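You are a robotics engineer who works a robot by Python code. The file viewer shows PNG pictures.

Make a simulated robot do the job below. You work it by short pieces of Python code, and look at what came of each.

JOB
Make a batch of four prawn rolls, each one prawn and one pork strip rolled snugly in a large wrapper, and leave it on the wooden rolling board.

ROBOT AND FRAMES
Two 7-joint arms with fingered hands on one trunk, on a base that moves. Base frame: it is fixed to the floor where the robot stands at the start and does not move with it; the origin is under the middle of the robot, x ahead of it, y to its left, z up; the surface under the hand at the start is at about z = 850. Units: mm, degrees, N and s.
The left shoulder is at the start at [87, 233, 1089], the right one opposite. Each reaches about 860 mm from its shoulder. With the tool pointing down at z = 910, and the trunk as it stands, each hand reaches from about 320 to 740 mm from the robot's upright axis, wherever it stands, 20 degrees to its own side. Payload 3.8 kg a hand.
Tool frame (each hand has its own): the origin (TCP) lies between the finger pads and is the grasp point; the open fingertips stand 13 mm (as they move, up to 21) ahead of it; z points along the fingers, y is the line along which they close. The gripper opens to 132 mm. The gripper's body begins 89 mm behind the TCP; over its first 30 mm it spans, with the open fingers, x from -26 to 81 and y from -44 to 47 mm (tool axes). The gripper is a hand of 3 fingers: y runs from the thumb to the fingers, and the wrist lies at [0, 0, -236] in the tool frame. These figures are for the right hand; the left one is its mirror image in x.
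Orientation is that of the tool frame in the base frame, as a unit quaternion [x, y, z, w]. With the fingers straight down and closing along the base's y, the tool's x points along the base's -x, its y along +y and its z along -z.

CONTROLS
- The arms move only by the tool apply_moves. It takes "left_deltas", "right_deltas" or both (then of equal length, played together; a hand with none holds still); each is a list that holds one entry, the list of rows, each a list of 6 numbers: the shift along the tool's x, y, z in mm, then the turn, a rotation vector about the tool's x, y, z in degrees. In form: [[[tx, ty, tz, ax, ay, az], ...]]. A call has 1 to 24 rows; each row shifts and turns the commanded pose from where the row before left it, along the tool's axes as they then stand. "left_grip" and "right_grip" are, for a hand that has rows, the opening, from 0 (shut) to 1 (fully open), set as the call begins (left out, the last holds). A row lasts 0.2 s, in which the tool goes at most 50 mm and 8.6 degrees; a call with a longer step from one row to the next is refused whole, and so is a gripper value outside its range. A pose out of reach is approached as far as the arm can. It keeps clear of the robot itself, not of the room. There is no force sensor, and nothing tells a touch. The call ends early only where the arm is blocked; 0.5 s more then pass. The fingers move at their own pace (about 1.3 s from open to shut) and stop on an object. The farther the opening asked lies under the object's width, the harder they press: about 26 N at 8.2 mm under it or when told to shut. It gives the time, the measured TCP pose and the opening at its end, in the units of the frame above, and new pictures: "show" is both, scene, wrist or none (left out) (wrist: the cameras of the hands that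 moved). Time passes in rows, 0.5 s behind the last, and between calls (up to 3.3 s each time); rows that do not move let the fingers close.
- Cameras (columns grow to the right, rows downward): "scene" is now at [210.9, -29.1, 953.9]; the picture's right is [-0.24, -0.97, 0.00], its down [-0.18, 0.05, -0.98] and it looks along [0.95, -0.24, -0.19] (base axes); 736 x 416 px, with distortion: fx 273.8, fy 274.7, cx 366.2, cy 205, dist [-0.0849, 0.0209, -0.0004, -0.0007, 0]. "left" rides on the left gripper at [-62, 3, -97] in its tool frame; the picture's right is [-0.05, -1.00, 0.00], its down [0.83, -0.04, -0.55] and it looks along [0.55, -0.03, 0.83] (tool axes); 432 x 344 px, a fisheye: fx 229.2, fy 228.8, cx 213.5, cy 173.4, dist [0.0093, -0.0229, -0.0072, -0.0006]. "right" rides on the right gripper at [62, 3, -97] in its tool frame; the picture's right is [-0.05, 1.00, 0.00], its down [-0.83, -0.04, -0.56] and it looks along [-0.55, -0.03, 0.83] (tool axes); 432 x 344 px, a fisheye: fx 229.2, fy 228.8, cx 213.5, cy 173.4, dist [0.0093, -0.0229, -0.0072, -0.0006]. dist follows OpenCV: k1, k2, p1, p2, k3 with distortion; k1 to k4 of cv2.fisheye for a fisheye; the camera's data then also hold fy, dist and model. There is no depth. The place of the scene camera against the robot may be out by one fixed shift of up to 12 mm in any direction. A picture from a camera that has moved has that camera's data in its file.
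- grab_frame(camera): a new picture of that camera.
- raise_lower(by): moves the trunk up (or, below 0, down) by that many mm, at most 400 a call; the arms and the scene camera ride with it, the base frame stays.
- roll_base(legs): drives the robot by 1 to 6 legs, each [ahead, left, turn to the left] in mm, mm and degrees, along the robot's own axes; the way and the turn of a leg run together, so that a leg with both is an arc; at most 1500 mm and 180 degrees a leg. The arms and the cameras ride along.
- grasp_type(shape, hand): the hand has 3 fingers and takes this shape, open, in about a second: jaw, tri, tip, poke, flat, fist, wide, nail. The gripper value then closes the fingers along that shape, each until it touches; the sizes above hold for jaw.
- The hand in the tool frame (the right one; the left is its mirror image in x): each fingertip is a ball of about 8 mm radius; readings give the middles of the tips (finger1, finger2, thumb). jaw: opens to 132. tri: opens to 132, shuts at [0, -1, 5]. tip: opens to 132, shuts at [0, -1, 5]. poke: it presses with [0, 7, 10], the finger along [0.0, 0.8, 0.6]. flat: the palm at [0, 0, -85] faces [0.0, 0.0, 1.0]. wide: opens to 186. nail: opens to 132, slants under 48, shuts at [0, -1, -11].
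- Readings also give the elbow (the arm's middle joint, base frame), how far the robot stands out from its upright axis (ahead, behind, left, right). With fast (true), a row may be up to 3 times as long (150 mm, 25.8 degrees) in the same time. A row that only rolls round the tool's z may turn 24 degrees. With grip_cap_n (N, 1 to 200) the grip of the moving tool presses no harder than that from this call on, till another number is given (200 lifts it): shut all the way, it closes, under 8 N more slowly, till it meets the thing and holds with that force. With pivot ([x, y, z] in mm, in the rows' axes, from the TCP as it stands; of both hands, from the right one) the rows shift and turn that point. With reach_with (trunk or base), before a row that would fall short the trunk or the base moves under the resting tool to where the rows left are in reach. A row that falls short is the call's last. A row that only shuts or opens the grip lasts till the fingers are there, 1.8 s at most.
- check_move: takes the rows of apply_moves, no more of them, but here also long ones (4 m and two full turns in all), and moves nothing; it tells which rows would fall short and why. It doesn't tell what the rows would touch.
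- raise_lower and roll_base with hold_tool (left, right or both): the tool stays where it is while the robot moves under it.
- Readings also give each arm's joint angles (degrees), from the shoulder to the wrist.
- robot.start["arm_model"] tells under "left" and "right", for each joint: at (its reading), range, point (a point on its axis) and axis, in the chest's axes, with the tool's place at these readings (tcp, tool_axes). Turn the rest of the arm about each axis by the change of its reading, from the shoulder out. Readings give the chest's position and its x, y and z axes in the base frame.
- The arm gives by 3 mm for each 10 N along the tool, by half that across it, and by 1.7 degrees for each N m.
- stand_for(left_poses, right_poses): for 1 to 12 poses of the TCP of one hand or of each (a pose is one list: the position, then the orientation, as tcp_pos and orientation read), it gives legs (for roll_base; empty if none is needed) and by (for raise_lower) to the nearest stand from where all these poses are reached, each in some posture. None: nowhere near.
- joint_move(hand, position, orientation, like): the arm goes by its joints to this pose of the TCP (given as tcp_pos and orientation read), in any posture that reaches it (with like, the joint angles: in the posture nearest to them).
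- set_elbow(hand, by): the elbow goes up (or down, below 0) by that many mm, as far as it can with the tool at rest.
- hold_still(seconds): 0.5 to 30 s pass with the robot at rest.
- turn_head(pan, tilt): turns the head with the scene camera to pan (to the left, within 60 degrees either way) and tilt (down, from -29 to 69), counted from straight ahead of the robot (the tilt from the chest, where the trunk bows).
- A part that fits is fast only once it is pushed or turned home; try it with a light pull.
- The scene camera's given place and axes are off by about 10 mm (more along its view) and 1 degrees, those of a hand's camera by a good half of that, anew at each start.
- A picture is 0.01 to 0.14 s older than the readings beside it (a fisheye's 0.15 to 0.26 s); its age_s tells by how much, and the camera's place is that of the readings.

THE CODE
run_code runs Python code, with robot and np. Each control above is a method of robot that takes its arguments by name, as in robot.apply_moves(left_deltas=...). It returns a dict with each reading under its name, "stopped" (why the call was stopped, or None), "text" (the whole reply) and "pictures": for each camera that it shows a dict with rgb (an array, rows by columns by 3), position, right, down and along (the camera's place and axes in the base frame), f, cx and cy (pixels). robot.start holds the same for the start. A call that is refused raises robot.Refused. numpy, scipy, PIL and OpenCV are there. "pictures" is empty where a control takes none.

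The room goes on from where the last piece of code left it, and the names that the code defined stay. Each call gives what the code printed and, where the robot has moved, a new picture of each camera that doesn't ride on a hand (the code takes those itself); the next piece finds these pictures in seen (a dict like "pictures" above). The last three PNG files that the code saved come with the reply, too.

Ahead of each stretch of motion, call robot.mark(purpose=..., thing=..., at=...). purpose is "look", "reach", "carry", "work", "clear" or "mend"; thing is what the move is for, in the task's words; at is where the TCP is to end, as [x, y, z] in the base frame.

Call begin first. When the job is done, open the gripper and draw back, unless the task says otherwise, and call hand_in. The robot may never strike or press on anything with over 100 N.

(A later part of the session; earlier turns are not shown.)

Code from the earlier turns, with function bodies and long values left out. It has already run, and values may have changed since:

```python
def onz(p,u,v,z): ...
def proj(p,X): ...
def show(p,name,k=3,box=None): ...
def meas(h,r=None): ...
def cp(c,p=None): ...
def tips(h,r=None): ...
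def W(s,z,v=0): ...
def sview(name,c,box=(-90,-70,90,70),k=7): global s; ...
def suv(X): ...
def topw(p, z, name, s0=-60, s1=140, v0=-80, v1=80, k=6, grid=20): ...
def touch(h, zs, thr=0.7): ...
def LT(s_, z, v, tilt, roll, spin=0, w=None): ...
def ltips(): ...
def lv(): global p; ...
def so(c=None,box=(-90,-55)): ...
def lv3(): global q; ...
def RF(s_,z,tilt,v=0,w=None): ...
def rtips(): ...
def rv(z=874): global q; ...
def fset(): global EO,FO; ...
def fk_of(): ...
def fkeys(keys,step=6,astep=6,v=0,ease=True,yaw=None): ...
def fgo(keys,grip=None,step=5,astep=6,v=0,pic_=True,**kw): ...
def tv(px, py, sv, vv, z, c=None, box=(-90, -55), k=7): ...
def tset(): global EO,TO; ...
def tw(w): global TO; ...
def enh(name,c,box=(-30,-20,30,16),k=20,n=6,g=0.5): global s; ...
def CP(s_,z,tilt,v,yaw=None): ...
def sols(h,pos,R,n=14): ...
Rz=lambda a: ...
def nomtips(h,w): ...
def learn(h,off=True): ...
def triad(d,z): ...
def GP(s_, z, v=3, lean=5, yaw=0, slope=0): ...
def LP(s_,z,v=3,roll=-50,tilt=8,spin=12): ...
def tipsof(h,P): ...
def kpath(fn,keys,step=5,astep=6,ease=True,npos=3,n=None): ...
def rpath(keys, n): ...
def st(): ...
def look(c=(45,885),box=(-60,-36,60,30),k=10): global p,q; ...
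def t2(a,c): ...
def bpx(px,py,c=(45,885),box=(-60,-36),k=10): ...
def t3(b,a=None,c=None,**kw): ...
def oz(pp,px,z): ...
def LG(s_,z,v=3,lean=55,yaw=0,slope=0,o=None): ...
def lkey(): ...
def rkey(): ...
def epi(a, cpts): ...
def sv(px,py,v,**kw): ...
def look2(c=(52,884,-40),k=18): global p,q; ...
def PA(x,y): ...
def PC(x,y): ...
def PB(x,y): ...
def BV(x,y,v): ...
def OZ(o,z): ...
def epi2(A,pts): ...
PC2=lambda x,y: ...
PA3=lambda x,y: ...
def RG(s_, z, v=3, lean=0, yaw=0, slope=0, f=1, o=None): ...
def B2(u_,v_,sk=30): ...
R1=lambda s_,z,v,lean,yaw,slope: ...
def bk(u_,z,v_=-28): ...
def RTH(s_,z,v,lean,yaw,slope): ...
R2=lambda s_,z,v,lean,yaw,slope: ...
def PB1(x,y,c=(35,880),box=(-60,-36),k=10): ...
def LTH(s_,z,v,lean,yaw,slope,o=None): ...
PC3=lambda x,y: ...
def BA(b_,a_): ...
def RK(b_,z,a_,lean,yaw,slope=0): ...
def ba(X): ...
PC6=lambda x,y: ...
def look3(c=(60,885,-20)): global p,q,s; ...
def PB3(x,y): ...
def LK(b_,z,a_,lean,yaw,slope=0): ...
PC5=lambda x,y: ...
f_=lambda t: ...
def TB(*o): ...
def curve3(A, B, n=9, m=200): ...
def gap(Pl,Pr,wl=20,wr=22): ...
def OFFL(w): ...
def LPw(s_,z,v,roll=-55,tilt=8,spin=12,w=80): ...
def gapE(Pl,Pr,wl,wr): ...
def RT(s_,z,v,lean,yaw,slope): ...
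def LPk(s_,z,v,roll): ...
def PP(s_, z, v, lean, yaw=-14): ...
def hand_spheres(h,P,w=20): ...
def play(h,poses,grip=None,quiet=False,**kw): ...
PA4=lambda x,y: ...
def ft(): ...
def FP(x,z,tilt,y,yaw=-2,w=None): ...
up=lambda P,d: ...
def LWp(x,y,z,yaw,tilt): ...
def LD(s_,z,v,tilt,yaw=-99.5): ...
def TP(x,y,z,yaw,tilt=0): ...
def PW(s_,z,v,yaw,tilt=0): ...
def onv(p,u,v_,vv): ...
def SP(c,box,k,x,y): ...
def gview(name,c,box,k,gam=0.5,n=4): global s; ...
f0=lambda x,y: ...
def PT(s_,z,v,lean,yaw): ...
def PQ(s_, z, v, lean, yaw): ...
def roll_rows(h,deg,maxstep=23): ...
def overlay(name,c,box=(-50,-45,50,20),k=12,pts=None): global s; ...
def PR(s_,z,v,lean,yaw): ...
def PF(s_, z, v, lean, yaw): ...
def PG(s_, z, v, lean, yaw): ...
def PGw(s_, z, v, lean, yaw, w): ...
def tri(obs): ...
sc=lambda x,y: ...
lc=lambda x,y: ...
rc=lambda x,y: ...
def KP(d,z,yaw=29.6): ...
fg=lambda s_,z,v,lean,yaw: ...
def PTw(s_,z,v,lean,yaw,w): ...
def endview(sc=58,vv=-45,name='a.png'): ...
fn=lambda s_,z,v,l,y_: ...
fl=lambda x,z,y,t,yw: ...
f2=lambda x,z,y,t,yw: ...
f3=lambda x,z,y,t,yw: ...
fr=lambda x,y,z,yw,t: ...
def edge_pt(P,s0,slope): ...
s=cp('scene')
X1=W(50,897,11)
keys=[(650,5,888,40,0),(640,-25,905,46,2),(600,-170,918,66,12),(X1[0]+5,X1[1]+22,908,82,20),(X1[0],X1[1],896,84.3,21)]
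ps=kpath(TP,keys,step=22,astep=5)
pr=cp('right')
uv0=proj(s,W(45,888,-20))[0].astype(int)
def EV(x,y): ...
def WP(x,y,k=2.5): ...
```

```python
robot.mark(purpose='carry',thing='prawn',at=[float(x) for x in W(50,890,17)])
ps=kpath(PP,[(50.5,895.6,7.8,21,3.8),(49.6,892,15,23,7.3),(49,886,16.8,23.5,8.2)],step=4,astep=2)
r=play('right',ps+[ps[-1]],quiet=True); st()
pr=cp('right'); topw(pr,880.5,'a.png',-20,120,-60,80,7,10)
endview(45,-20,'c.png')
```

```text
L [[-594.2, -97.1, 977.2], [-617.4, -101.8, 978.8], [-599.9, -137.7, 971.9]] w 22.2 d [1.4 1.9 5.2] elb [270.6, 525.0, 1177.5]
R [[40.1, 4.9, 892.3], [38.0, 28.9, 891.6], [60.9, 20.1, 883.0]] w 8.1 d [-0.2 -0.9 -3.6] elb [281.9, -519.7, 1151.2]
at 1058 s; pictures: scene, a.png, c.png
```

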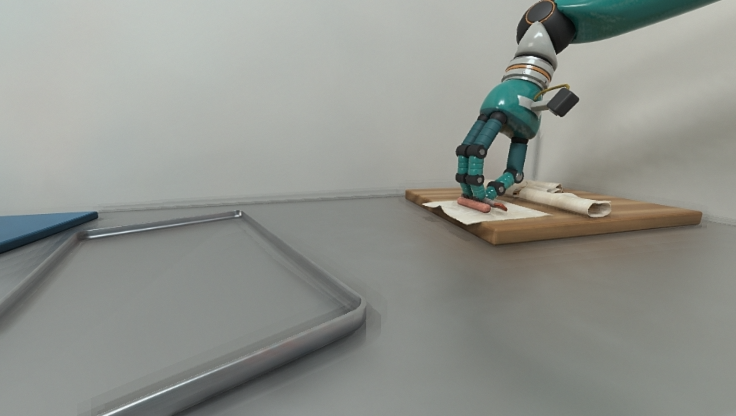

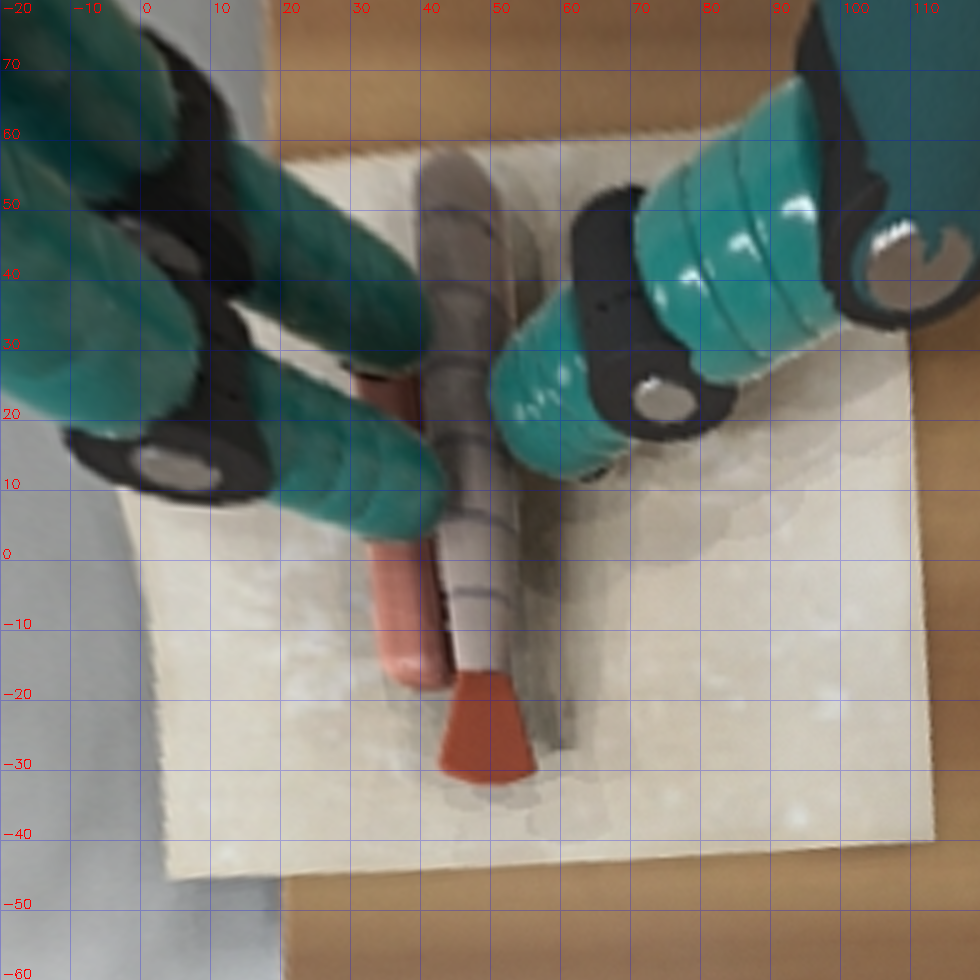

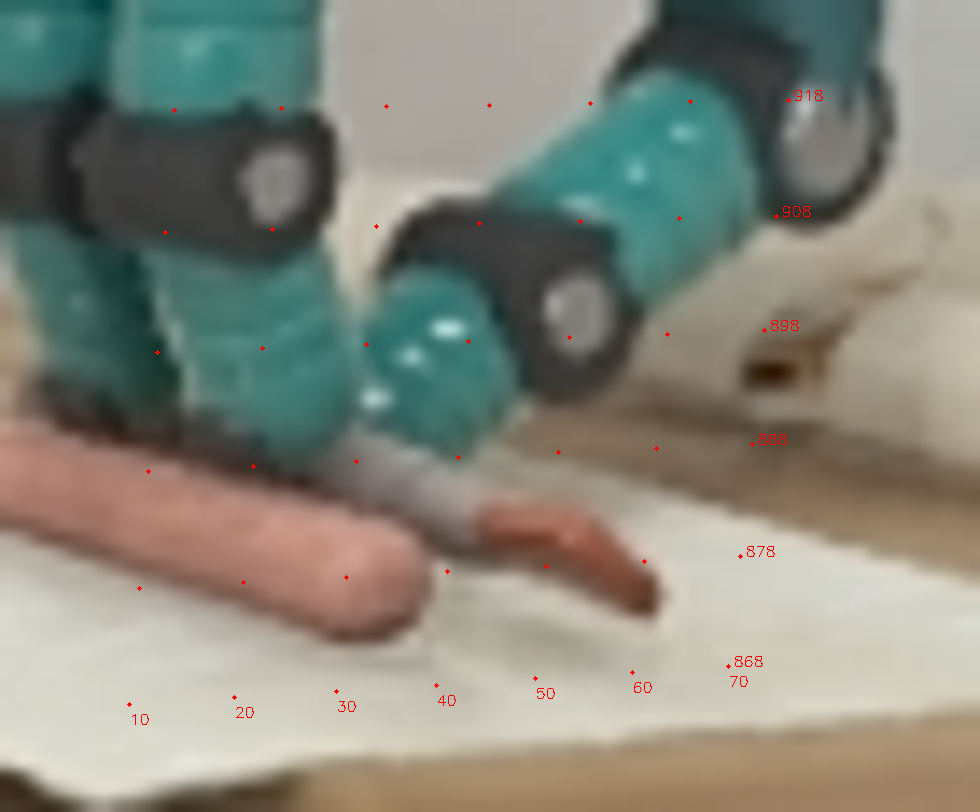

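```python
ps=[PP(48.6,885.6,16.8,23.5,8.2),PP(48.6,885.8,16.8,23.5,8.2),PP(48.6,886.2,16.8,23.5,8.2)]
r=play('right',ps,grip=19/132,quiet=True); st()
robot.mark(purpose='clear',thing='prawn',at=[float(x) for x in W(44,905,12)])
ps=kpath(PP,[(48.6,886.2,16.8,23.5,8.2),(48,894,16,20,7),(42,903,13,10,5)],step=6,astep=5)
r=play('right',ps+[ps[-1]],quiet=True); learn('right'); st()
pr=cp('right'); topw(pr,875,'a.png',-20,120,-60,80,7,10); show(pr,'b.png',2.5)
endview(45,-20,'c.png')
```

```text
L [[-594.2, -97.2, 977.1], [-617.5, -101.9, 978.7], [-600.0, -137.8, 971.8]] w 22.2 d [1.5 1.8 5.3] elb [270.6, 525.0, 1177.5]
R [[33.4, 3.1, 894.1], [29.9, 27.7, 894.0], [64.1, 19.9, 882.4]] w 19.7 d [-0.  -0.8 -3. ] elb [281.9, -519.7, 1151.2]
L [[-594.2, -97.1, 977.1], [-617.4, -101.8, 978.7], [-599.9, -137.7, 971.8]] w 22.2 d [1.4 1.9 5.3] elb [270.6, 525.0, 1177.5]
R [[26.3, 1.7, 906.8], [24.1, 26.4, 906.5], [60.6, 18.1, 901.6]] w 18.5 d [-1.5  0.7 -2.8] elb [300.2, -510.6, 1165.6]
at 1061 s; pictures: scene, a.png, b.png, c.png
```

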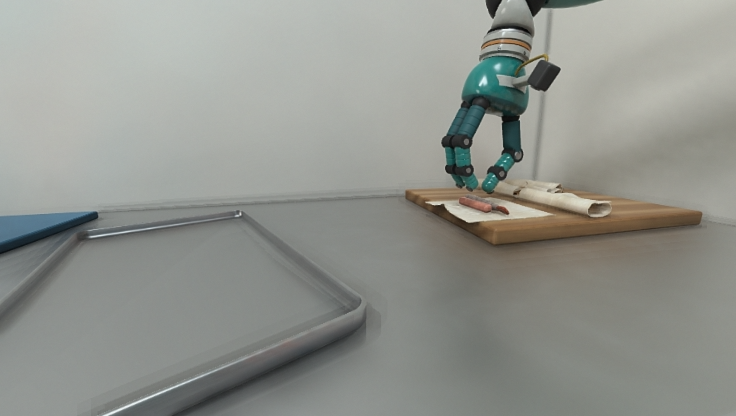

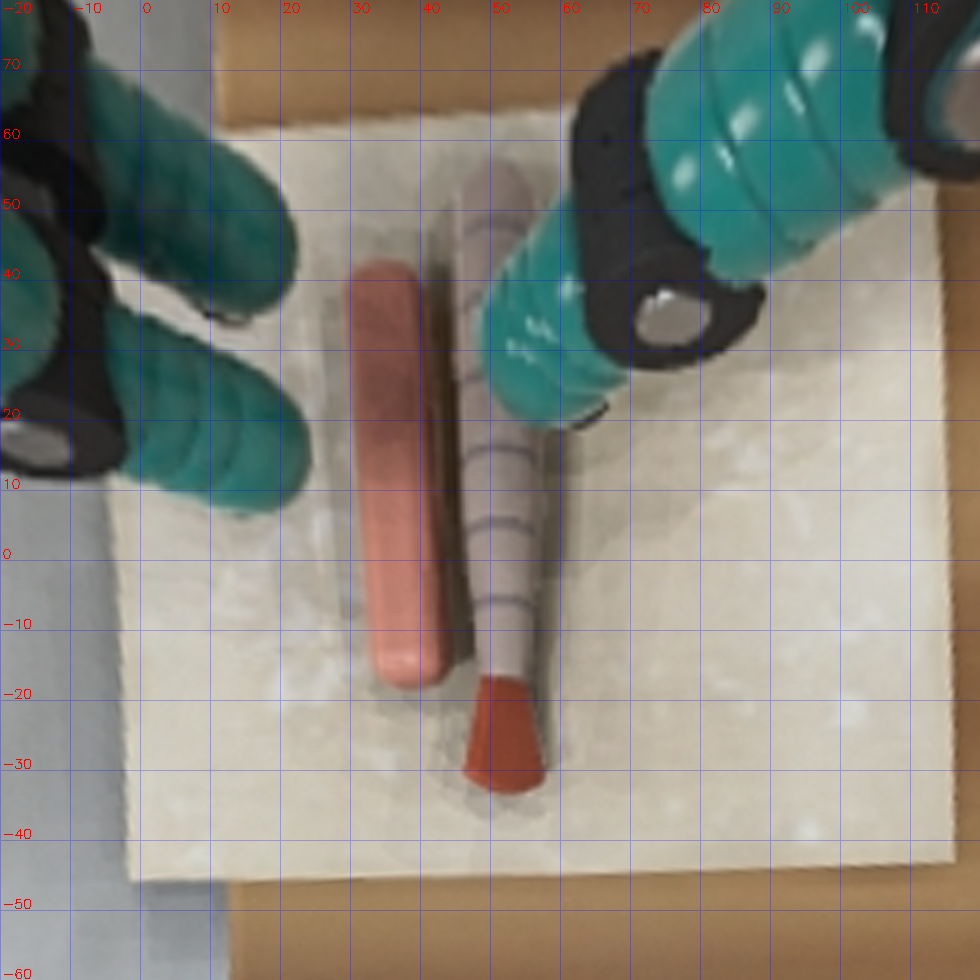

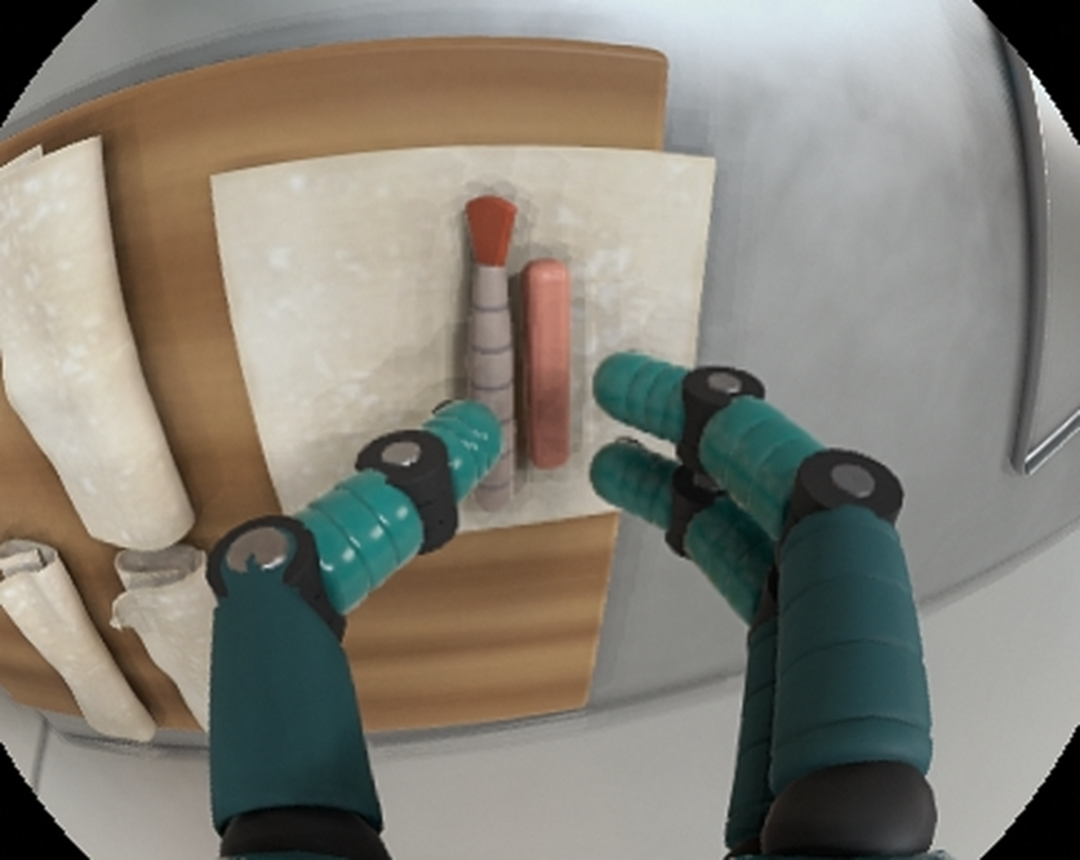

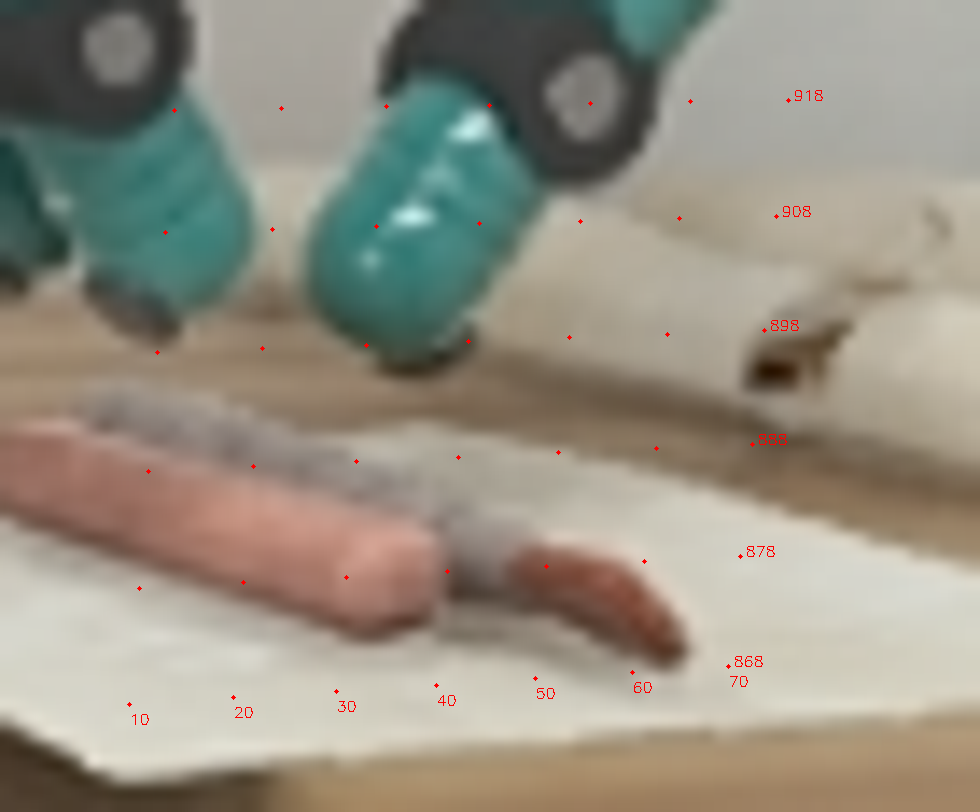

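```python
topw(pr,869.5,'a.png',-30,130,-60,80,7,10)
sview('b.png',W(10,870,10),(-45,-35,55,30),12)
c=W(10,870,10); box=(-45,-35,55,30)
print(suv(onz(pr,716/2.5-.5,157/2.5-.5,867)).round(1),suv(onz(pr,210/2.5-.5,175/2.5-.5,869.3)).round(1))
```

```text
[ -5.8 -45.6 867. ] [118.6 -42.8 869.3]
at 1061 s; pictures: a.png, b.png
```

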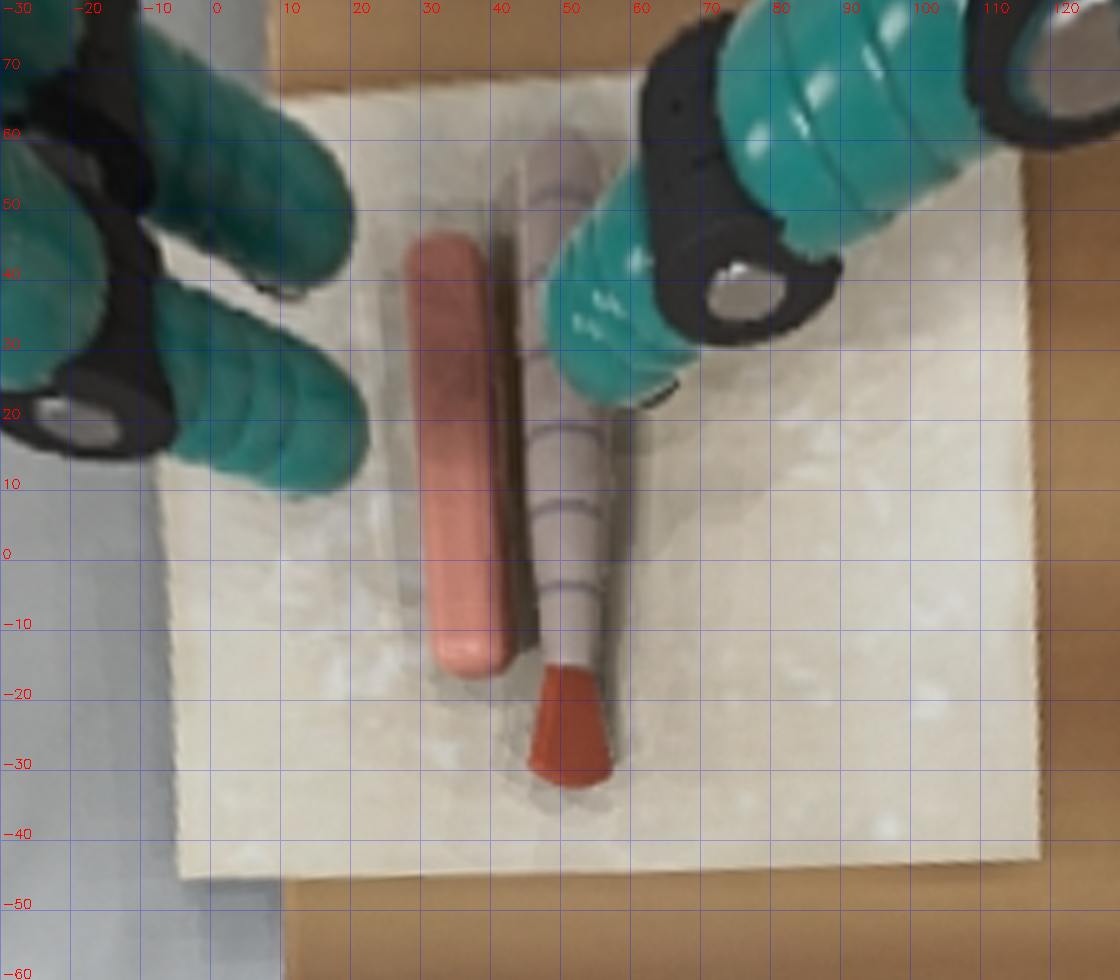

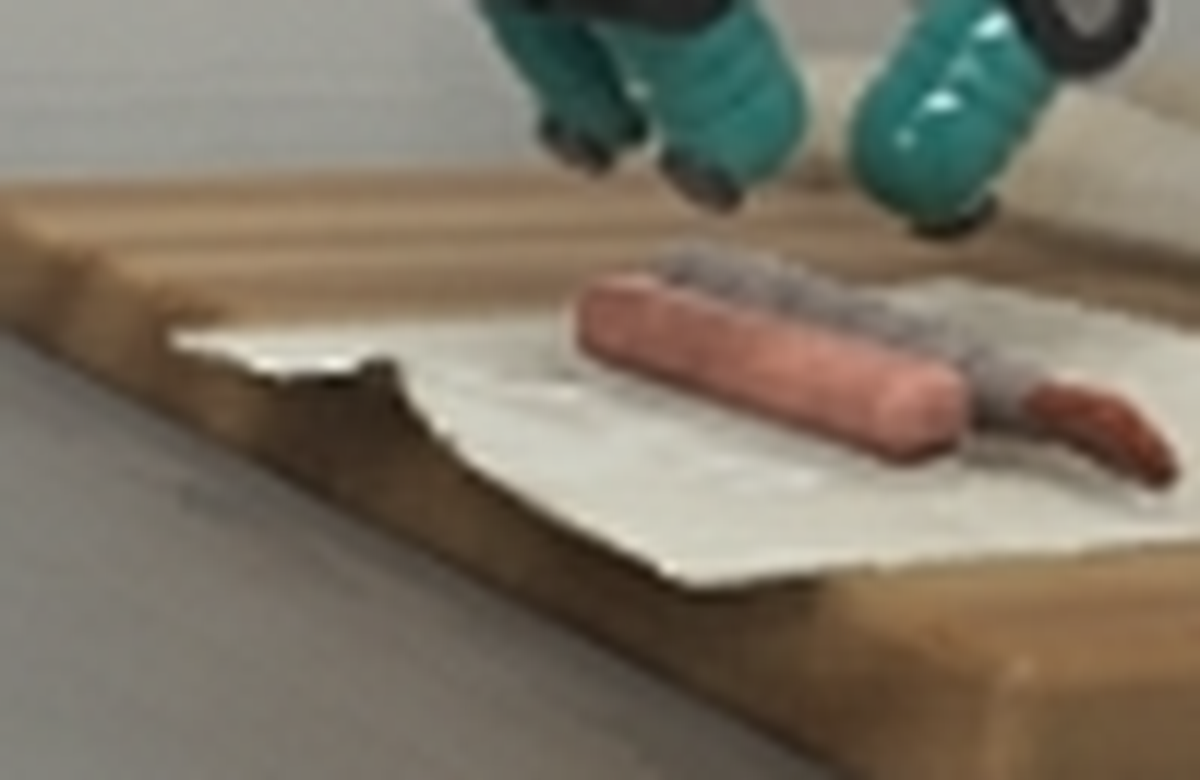

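```python
robot.mark(purpose='reach',thing='wrapper edge',at=[float(x) for x in W(2,876,12)])
f0=suv((tips('right')[0]+tips('right')[1])/2); print(f0)
G=lambda s_,z,v,l,y: PGw(s_,z,v,l,y,18.5)
ps=kpath(G,[(f0[0],f0[2],f0[1],10,5),(5,903,13,-8,3.5),(-16,890,12,-24,2),(-23.5,874,11.6,-32,1.5)],step=9,astep=6)
r=play('right',ps+[ps[-1]],quiet=True,grip_cap_n=200); learn('right'); st()
pr=cp('right'); topw(pr,869.5,'a.png',-40,120,-60,80,7,10); show(pr,'c.png',2.5)
sview('b.png',W(0,870,10),(-45,-40,55,25),12)
```

```text
[ 25.2  14.  906.7]
L [[-594.2, -97.1, 977.2], [-617.4, -101.8, 978.8], [-599.9, -137.7, 971.9]] w 22.2 d [1.4 1.9 5.2] elb [270.0, 526.2, 1175.8]
R [[-24.1, -4.4, 875.0], [-24.4, 20.4, 874.8], [5.7, 9.5, 894.8]] w 18.5 d [ 1.9 -1.2 -3.5] elb [422.4, -378.9, 1174.7]
at 1063 s; pictures: scene, a.png, c.png, b.png
```

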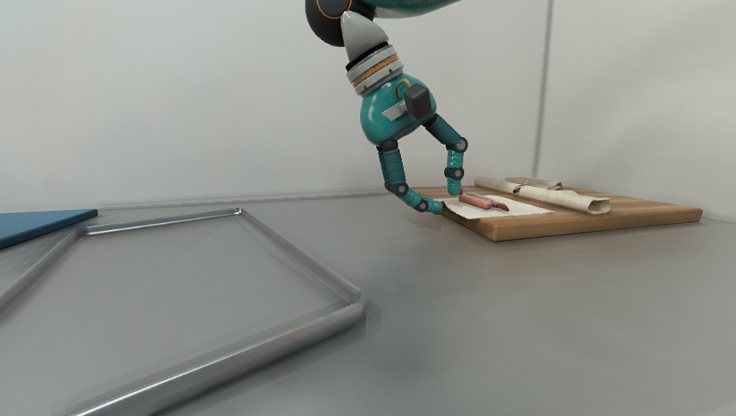

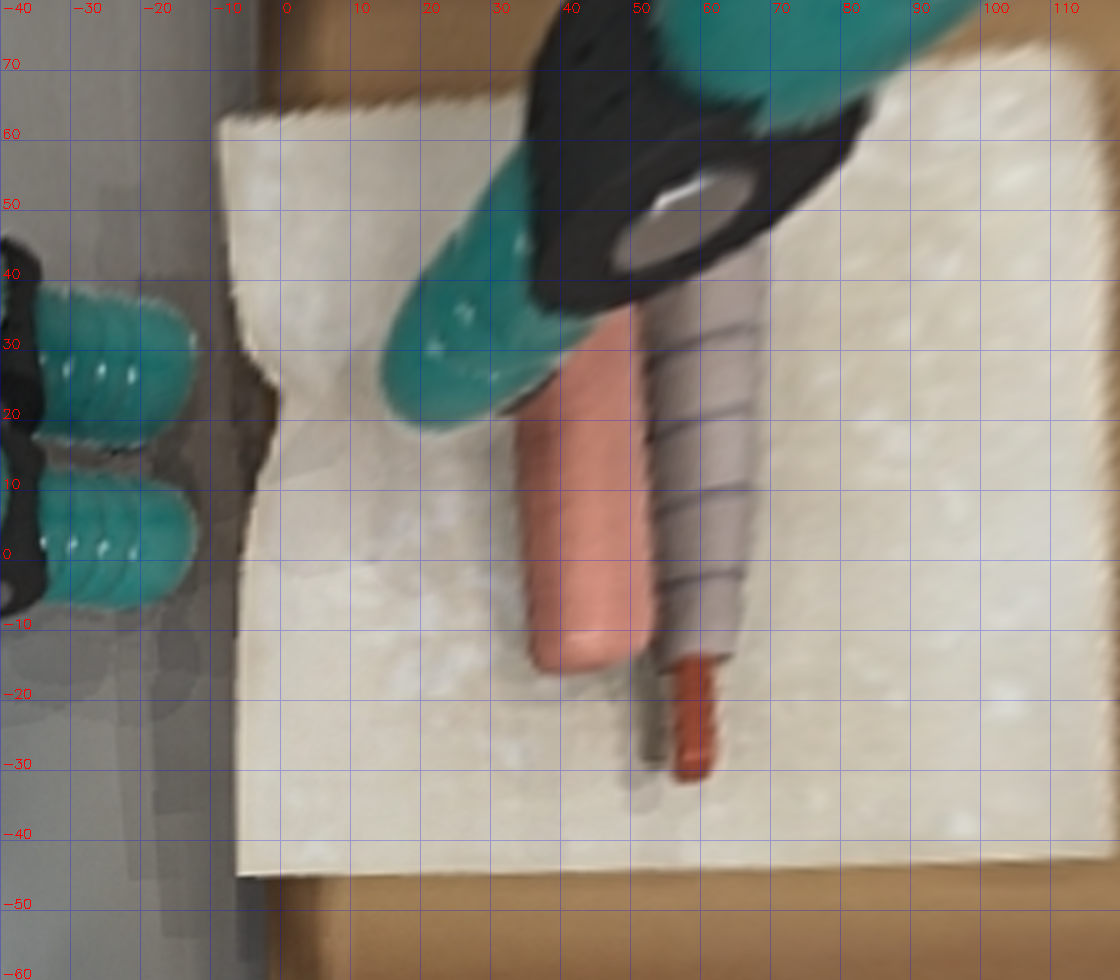

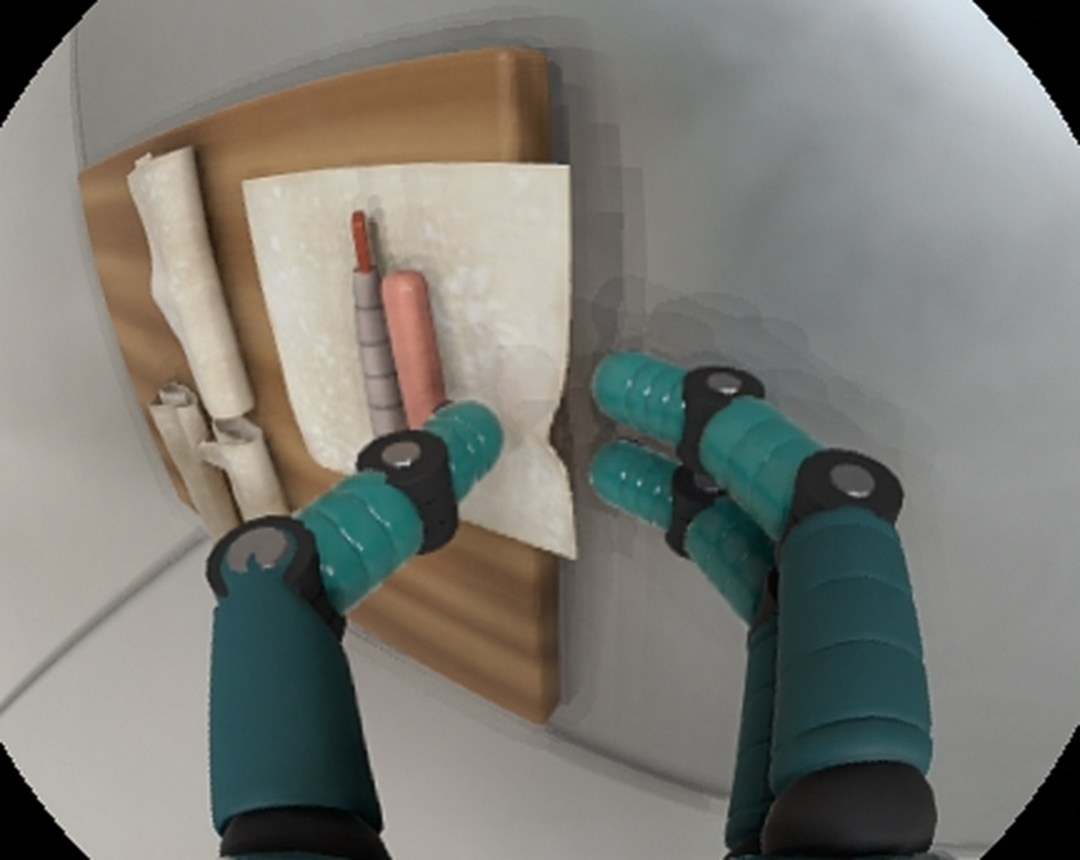

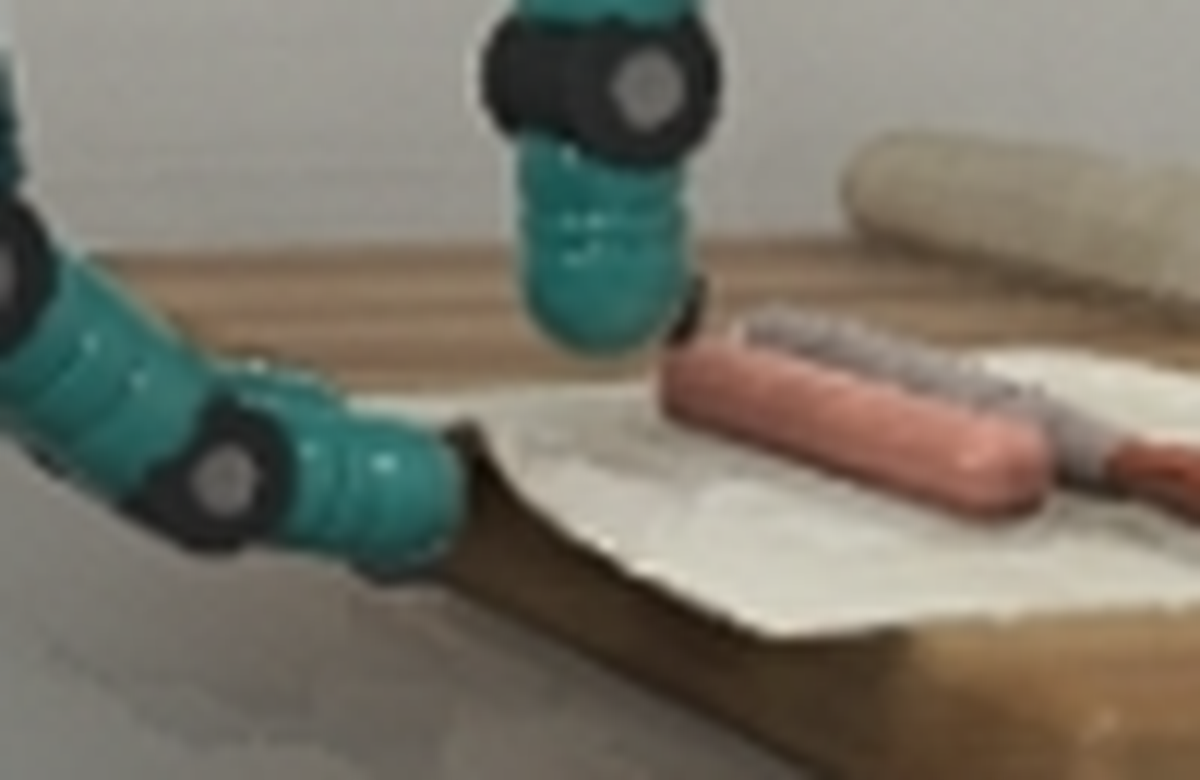

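```python
e=-7.3; vv=11
ps=kpath(G,[(-24.2,874.9,8.2,-32,1.5),(e-15,866,10.3,-32,1.5),(e-11,860.4,vv,-32,1.5),(e-5,860.2,vv,-32,1.5),(e,860.4,vv,-32,1.5),(e+1,863,vv,-32,1.5),(e+0.6,867.5,vv,-30,1.5)],step=4,astep=4)
r=play('right',ps+[ps[-1]],quiet=True); st()
pr=cp('right'); topw(pr,875,'a.png',-40,120,-60,80,7,10); show(pr,'c.png',2.5)
sview('b.png',W(0,870,10),(-45,-40,55,25),12)
```

```text
L [[-593.9, -97.1, 977.2], [-617.2, -101.8, 978.8], [-599.7, -137.8, 971.9]] w 22.2 d [1.5 2.1 5.2] elb [270.0, 526.2, 1175.8]
R [[-5.3, 3.5, 867.4], [-5.6, 28.3, 867.2], [25.1, 17.4, 886.2]] w 18.4 d [-2.7  0.3 -3.1] elb [411.0, -395.9, 1173.0]
at 1065 s; pictures: scene, a.png, c.png, b.png
```

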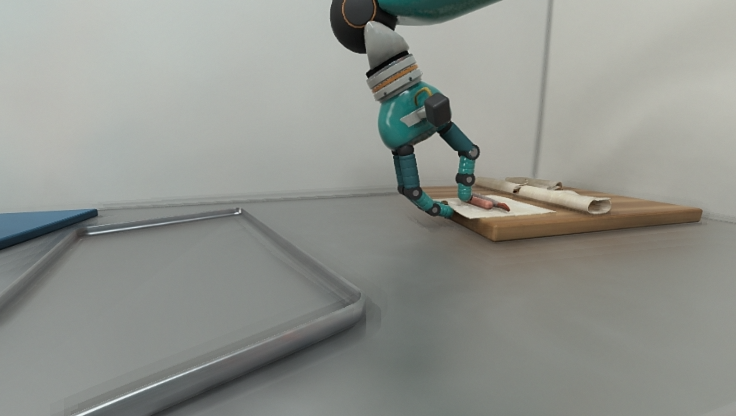

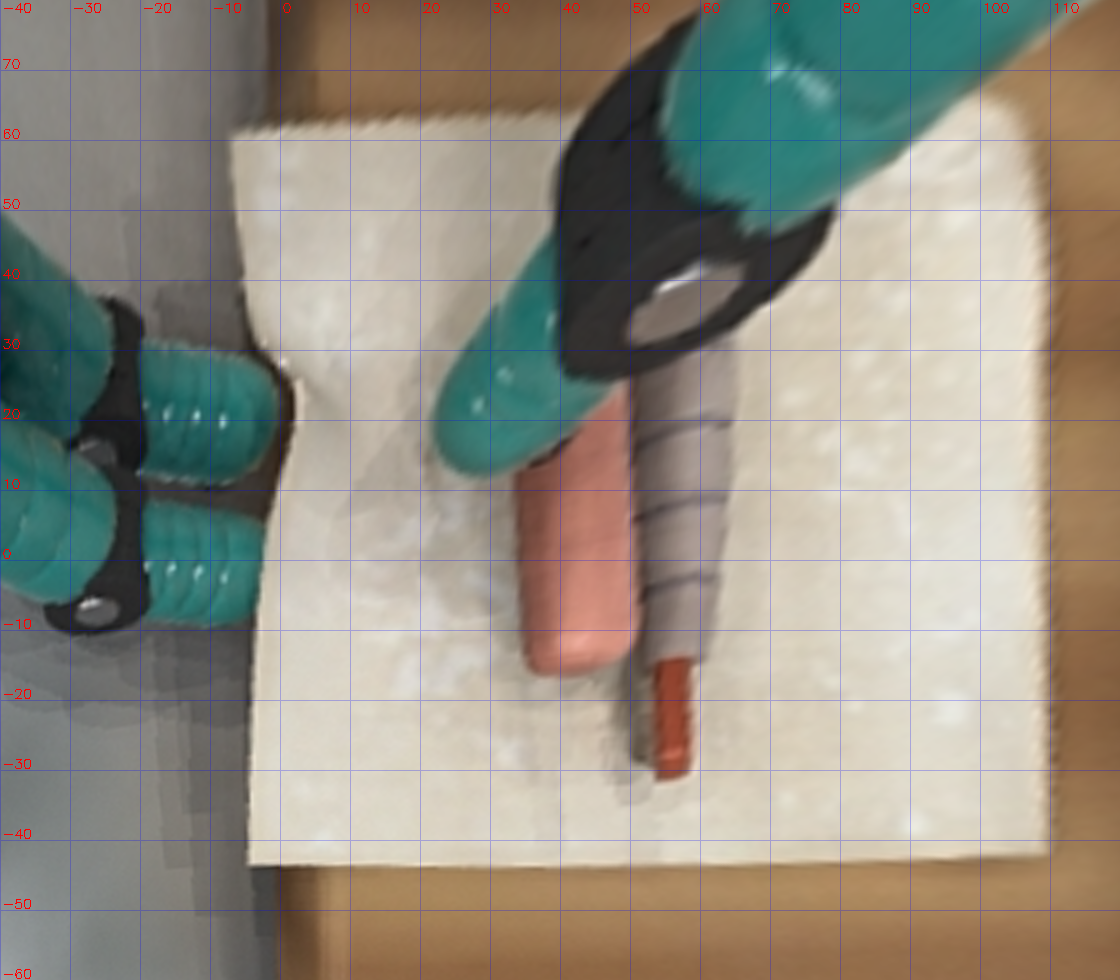

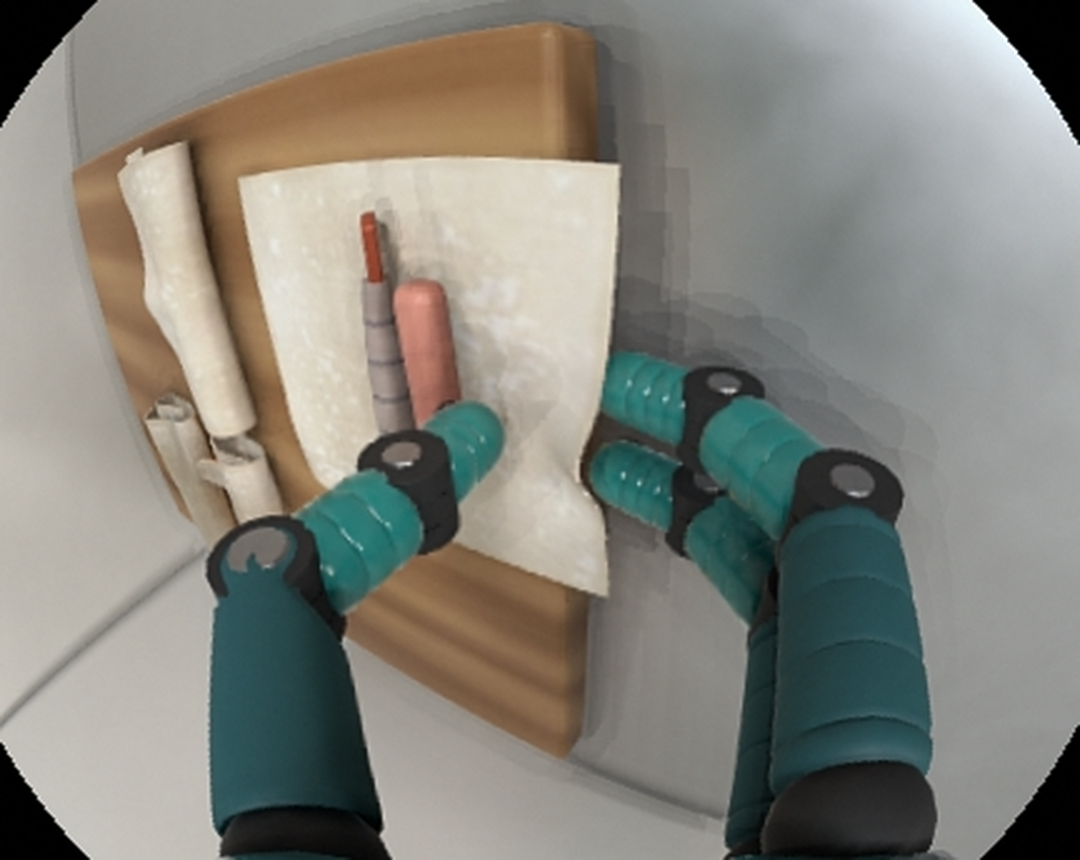

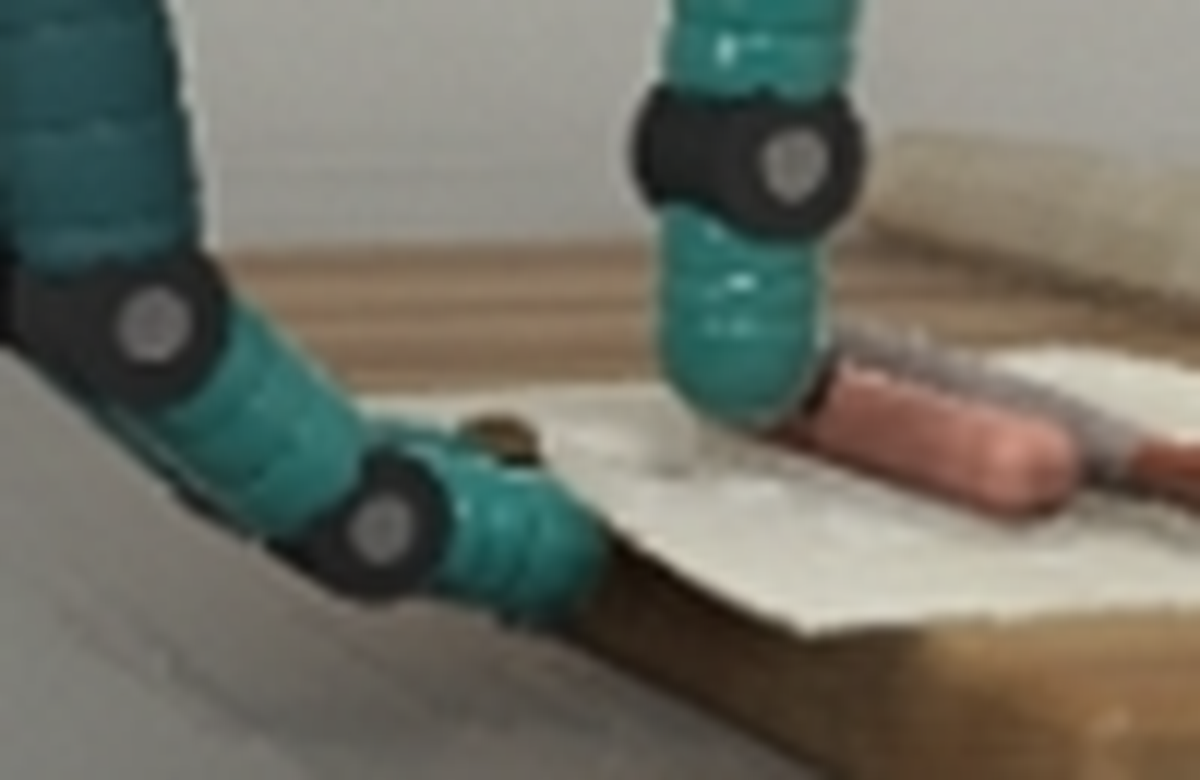

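```python
learn('right')
robot.mark(purpose='work',thing='wrapper: fold the first flap over the fillings',at=[float(x) for x in W(60,902,12)])
ps=[G(-5.6,867.6,14.5,-30,1.5),G(-5.8,868.0,13,-30,1.5),G(-5.8,868.3,12.5,-30,1.5),G(-5.8,868.3,12.5,-30,1.5),G(-5.8,868.3,12.5,-30,1.5)]
r=play('right',ps,grip=0,grip_cap_n=5,quiet=True); st()
pr=cp('right'); topw(pr,869.5,'a.png',-40,130,-60,80,7,10); show(pr,'c.png',2.5)
sview('b.png',W(10,875,10),(-45,-40,55,25),12)
```

```text
L [[-594.4, -97.1, 977.0], [-617.6, -101.8, 978.6], [-600.1, -137.7, 971.7]] w 22.2 d [1.4 1.7 5.4] elb [270.0, 526.2, 1175.8]
R [[1.0, -1.1, 872.4], [-0.2, 23.4, 872.4], [9.9, 11.7, 880.4]] w 0.2 d [-1.7 -2.3 -3.4] elb [410.8, -393.0, 1173.1]
at 1066 s; pictures: scene, a.png, c.png, b.png
```

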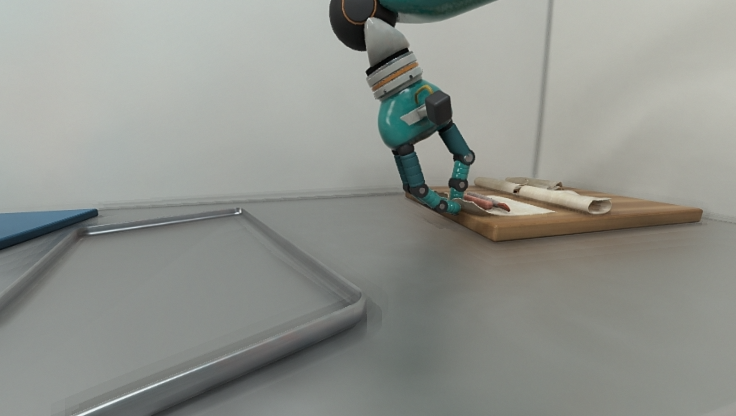

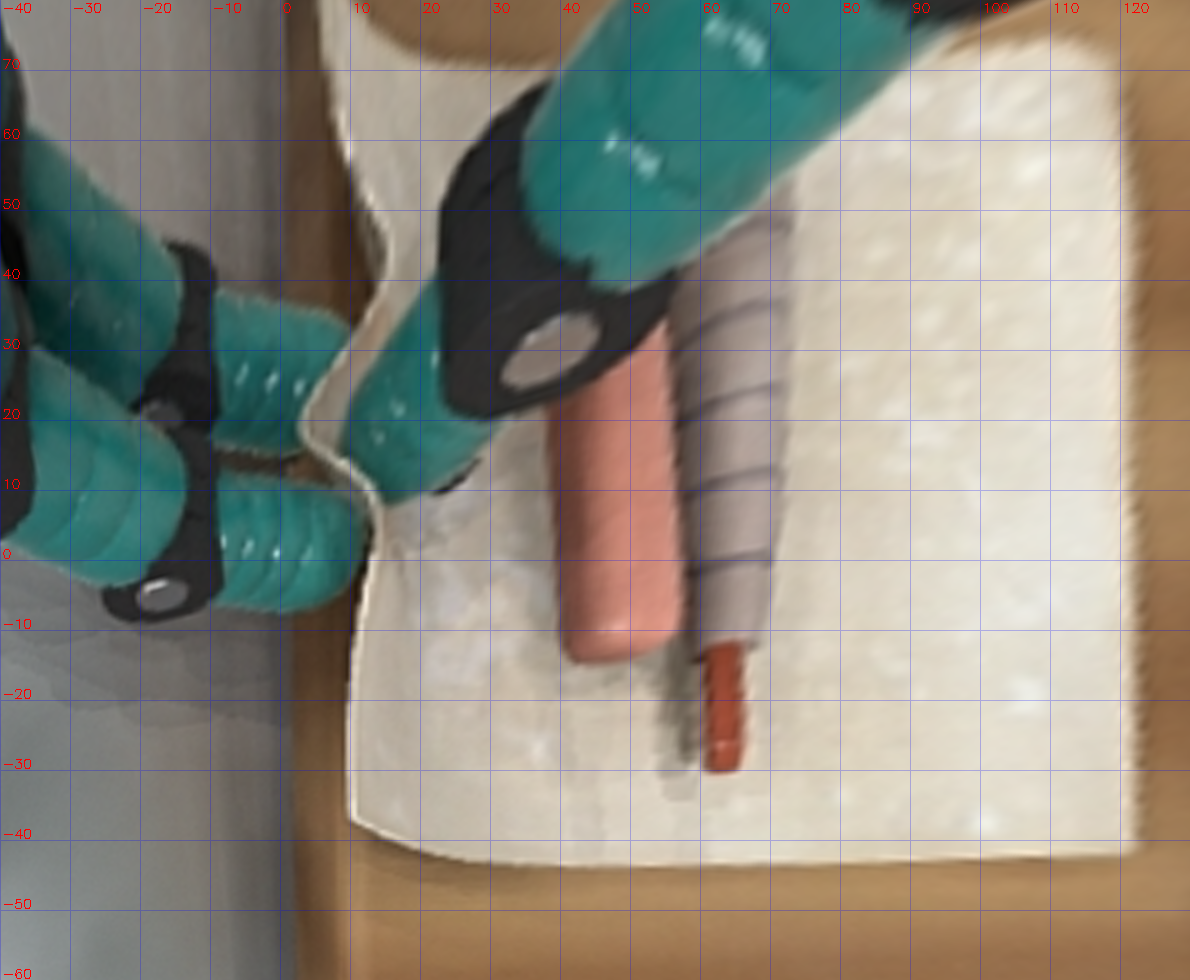

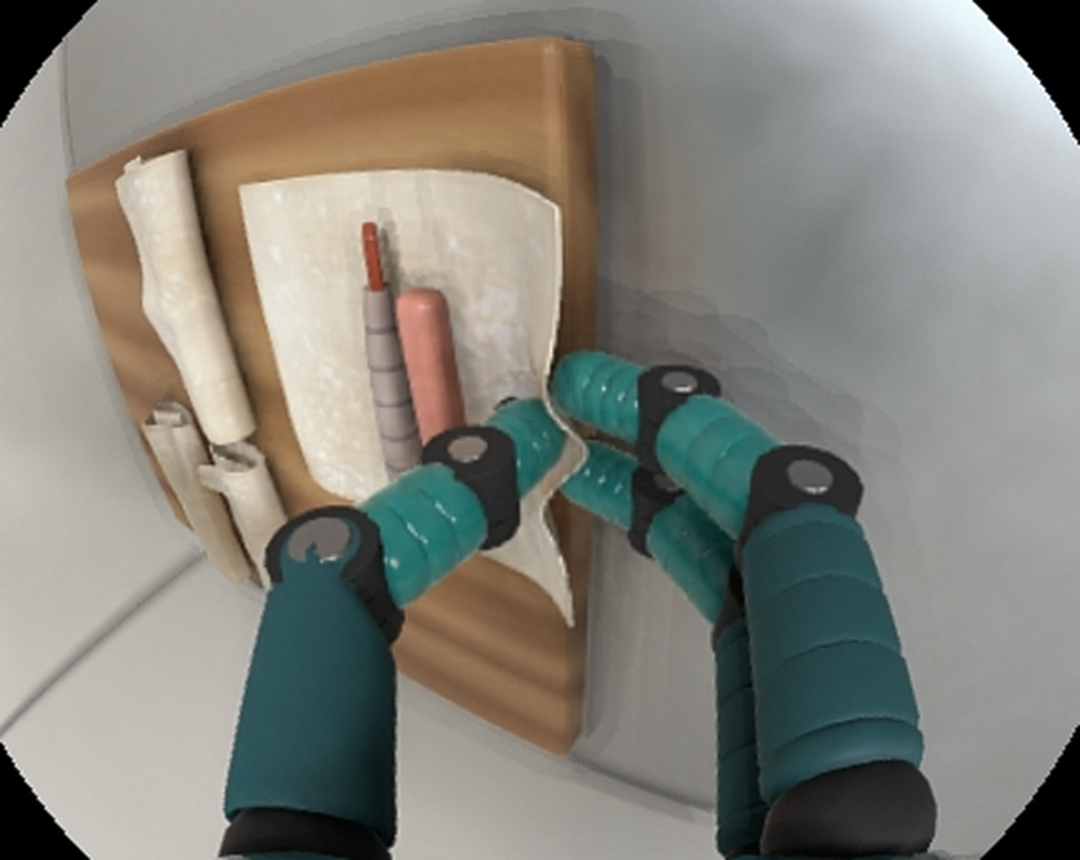

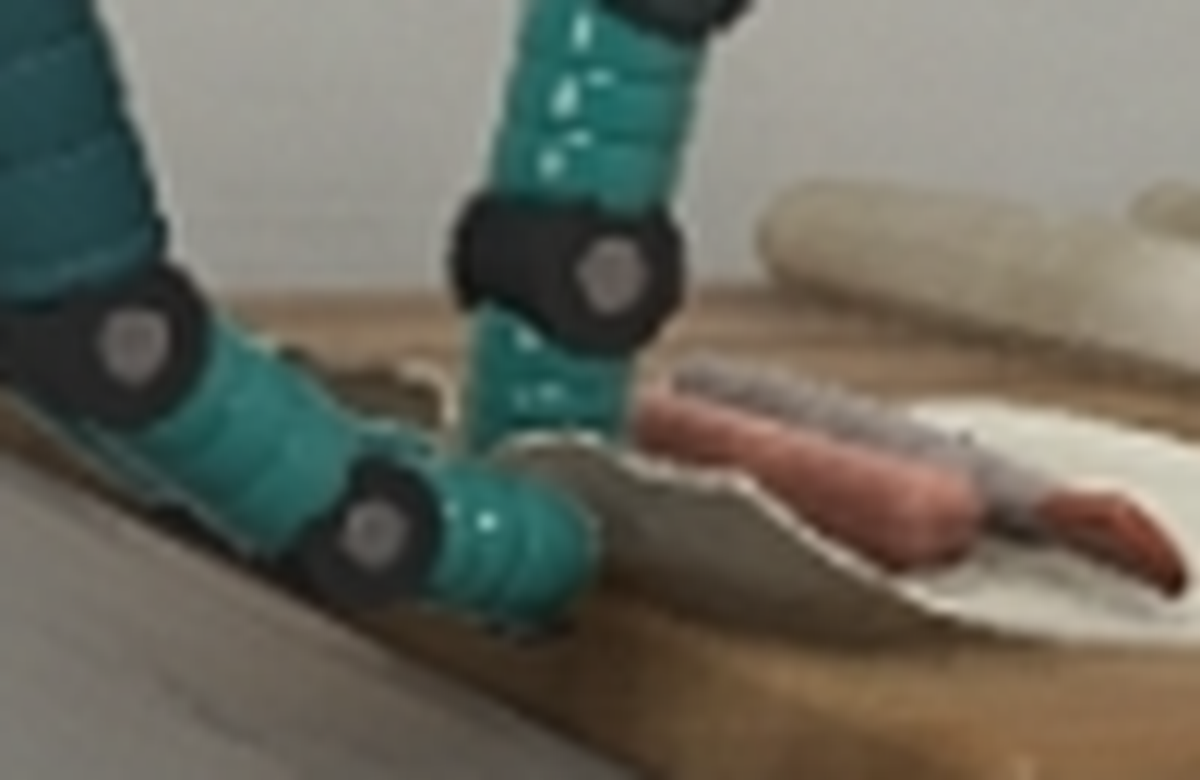

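```python
learn('right')
p0=suv(meas('right')[0]+meas('right')[1].apply([0,-0.5,4.5])); print(p0)
ps=kpath(PP,[(p0[0],p0[2],p0[1],-30,1.5),(12,888,11.6,-27,1.5),(20,895,11.8,-19,1.5),(31,900,12,-8,1.5),(42,900.5,12.3,3,1.5),(50,899.4,12.5,11,1.5)],step=4.5,astep=4)
r=play('right',ps+[ps[-1]],quiet=True); st()
pr=cp('right'); topw(pr,869.5,'a.png',-10,140,-60,80,7,10); show(pr,'c.png',2.5)
endview(55,-44,'b.png')
```

```text
[  7.1  11.5 878. ]
L [[-594.0, -97.1, 977.2], [-617.3, -101.8, 978.8], [-599.8, -137.8, 971.9]] w 22.2 d [1.5 2.  5.2] elb [270.0, 526.2, 1175.8]
R [[44.0, -1.1, 898.7], [44.6, 23.3, 899.9], [55.0, 11.5, 898.7]] w 0.2 d [-0.4 -0.2 -2.8] elb [289.2, -516.5, 1162.2]
at 1070 s; pictures: scene, a.png, c.png, b.png
```

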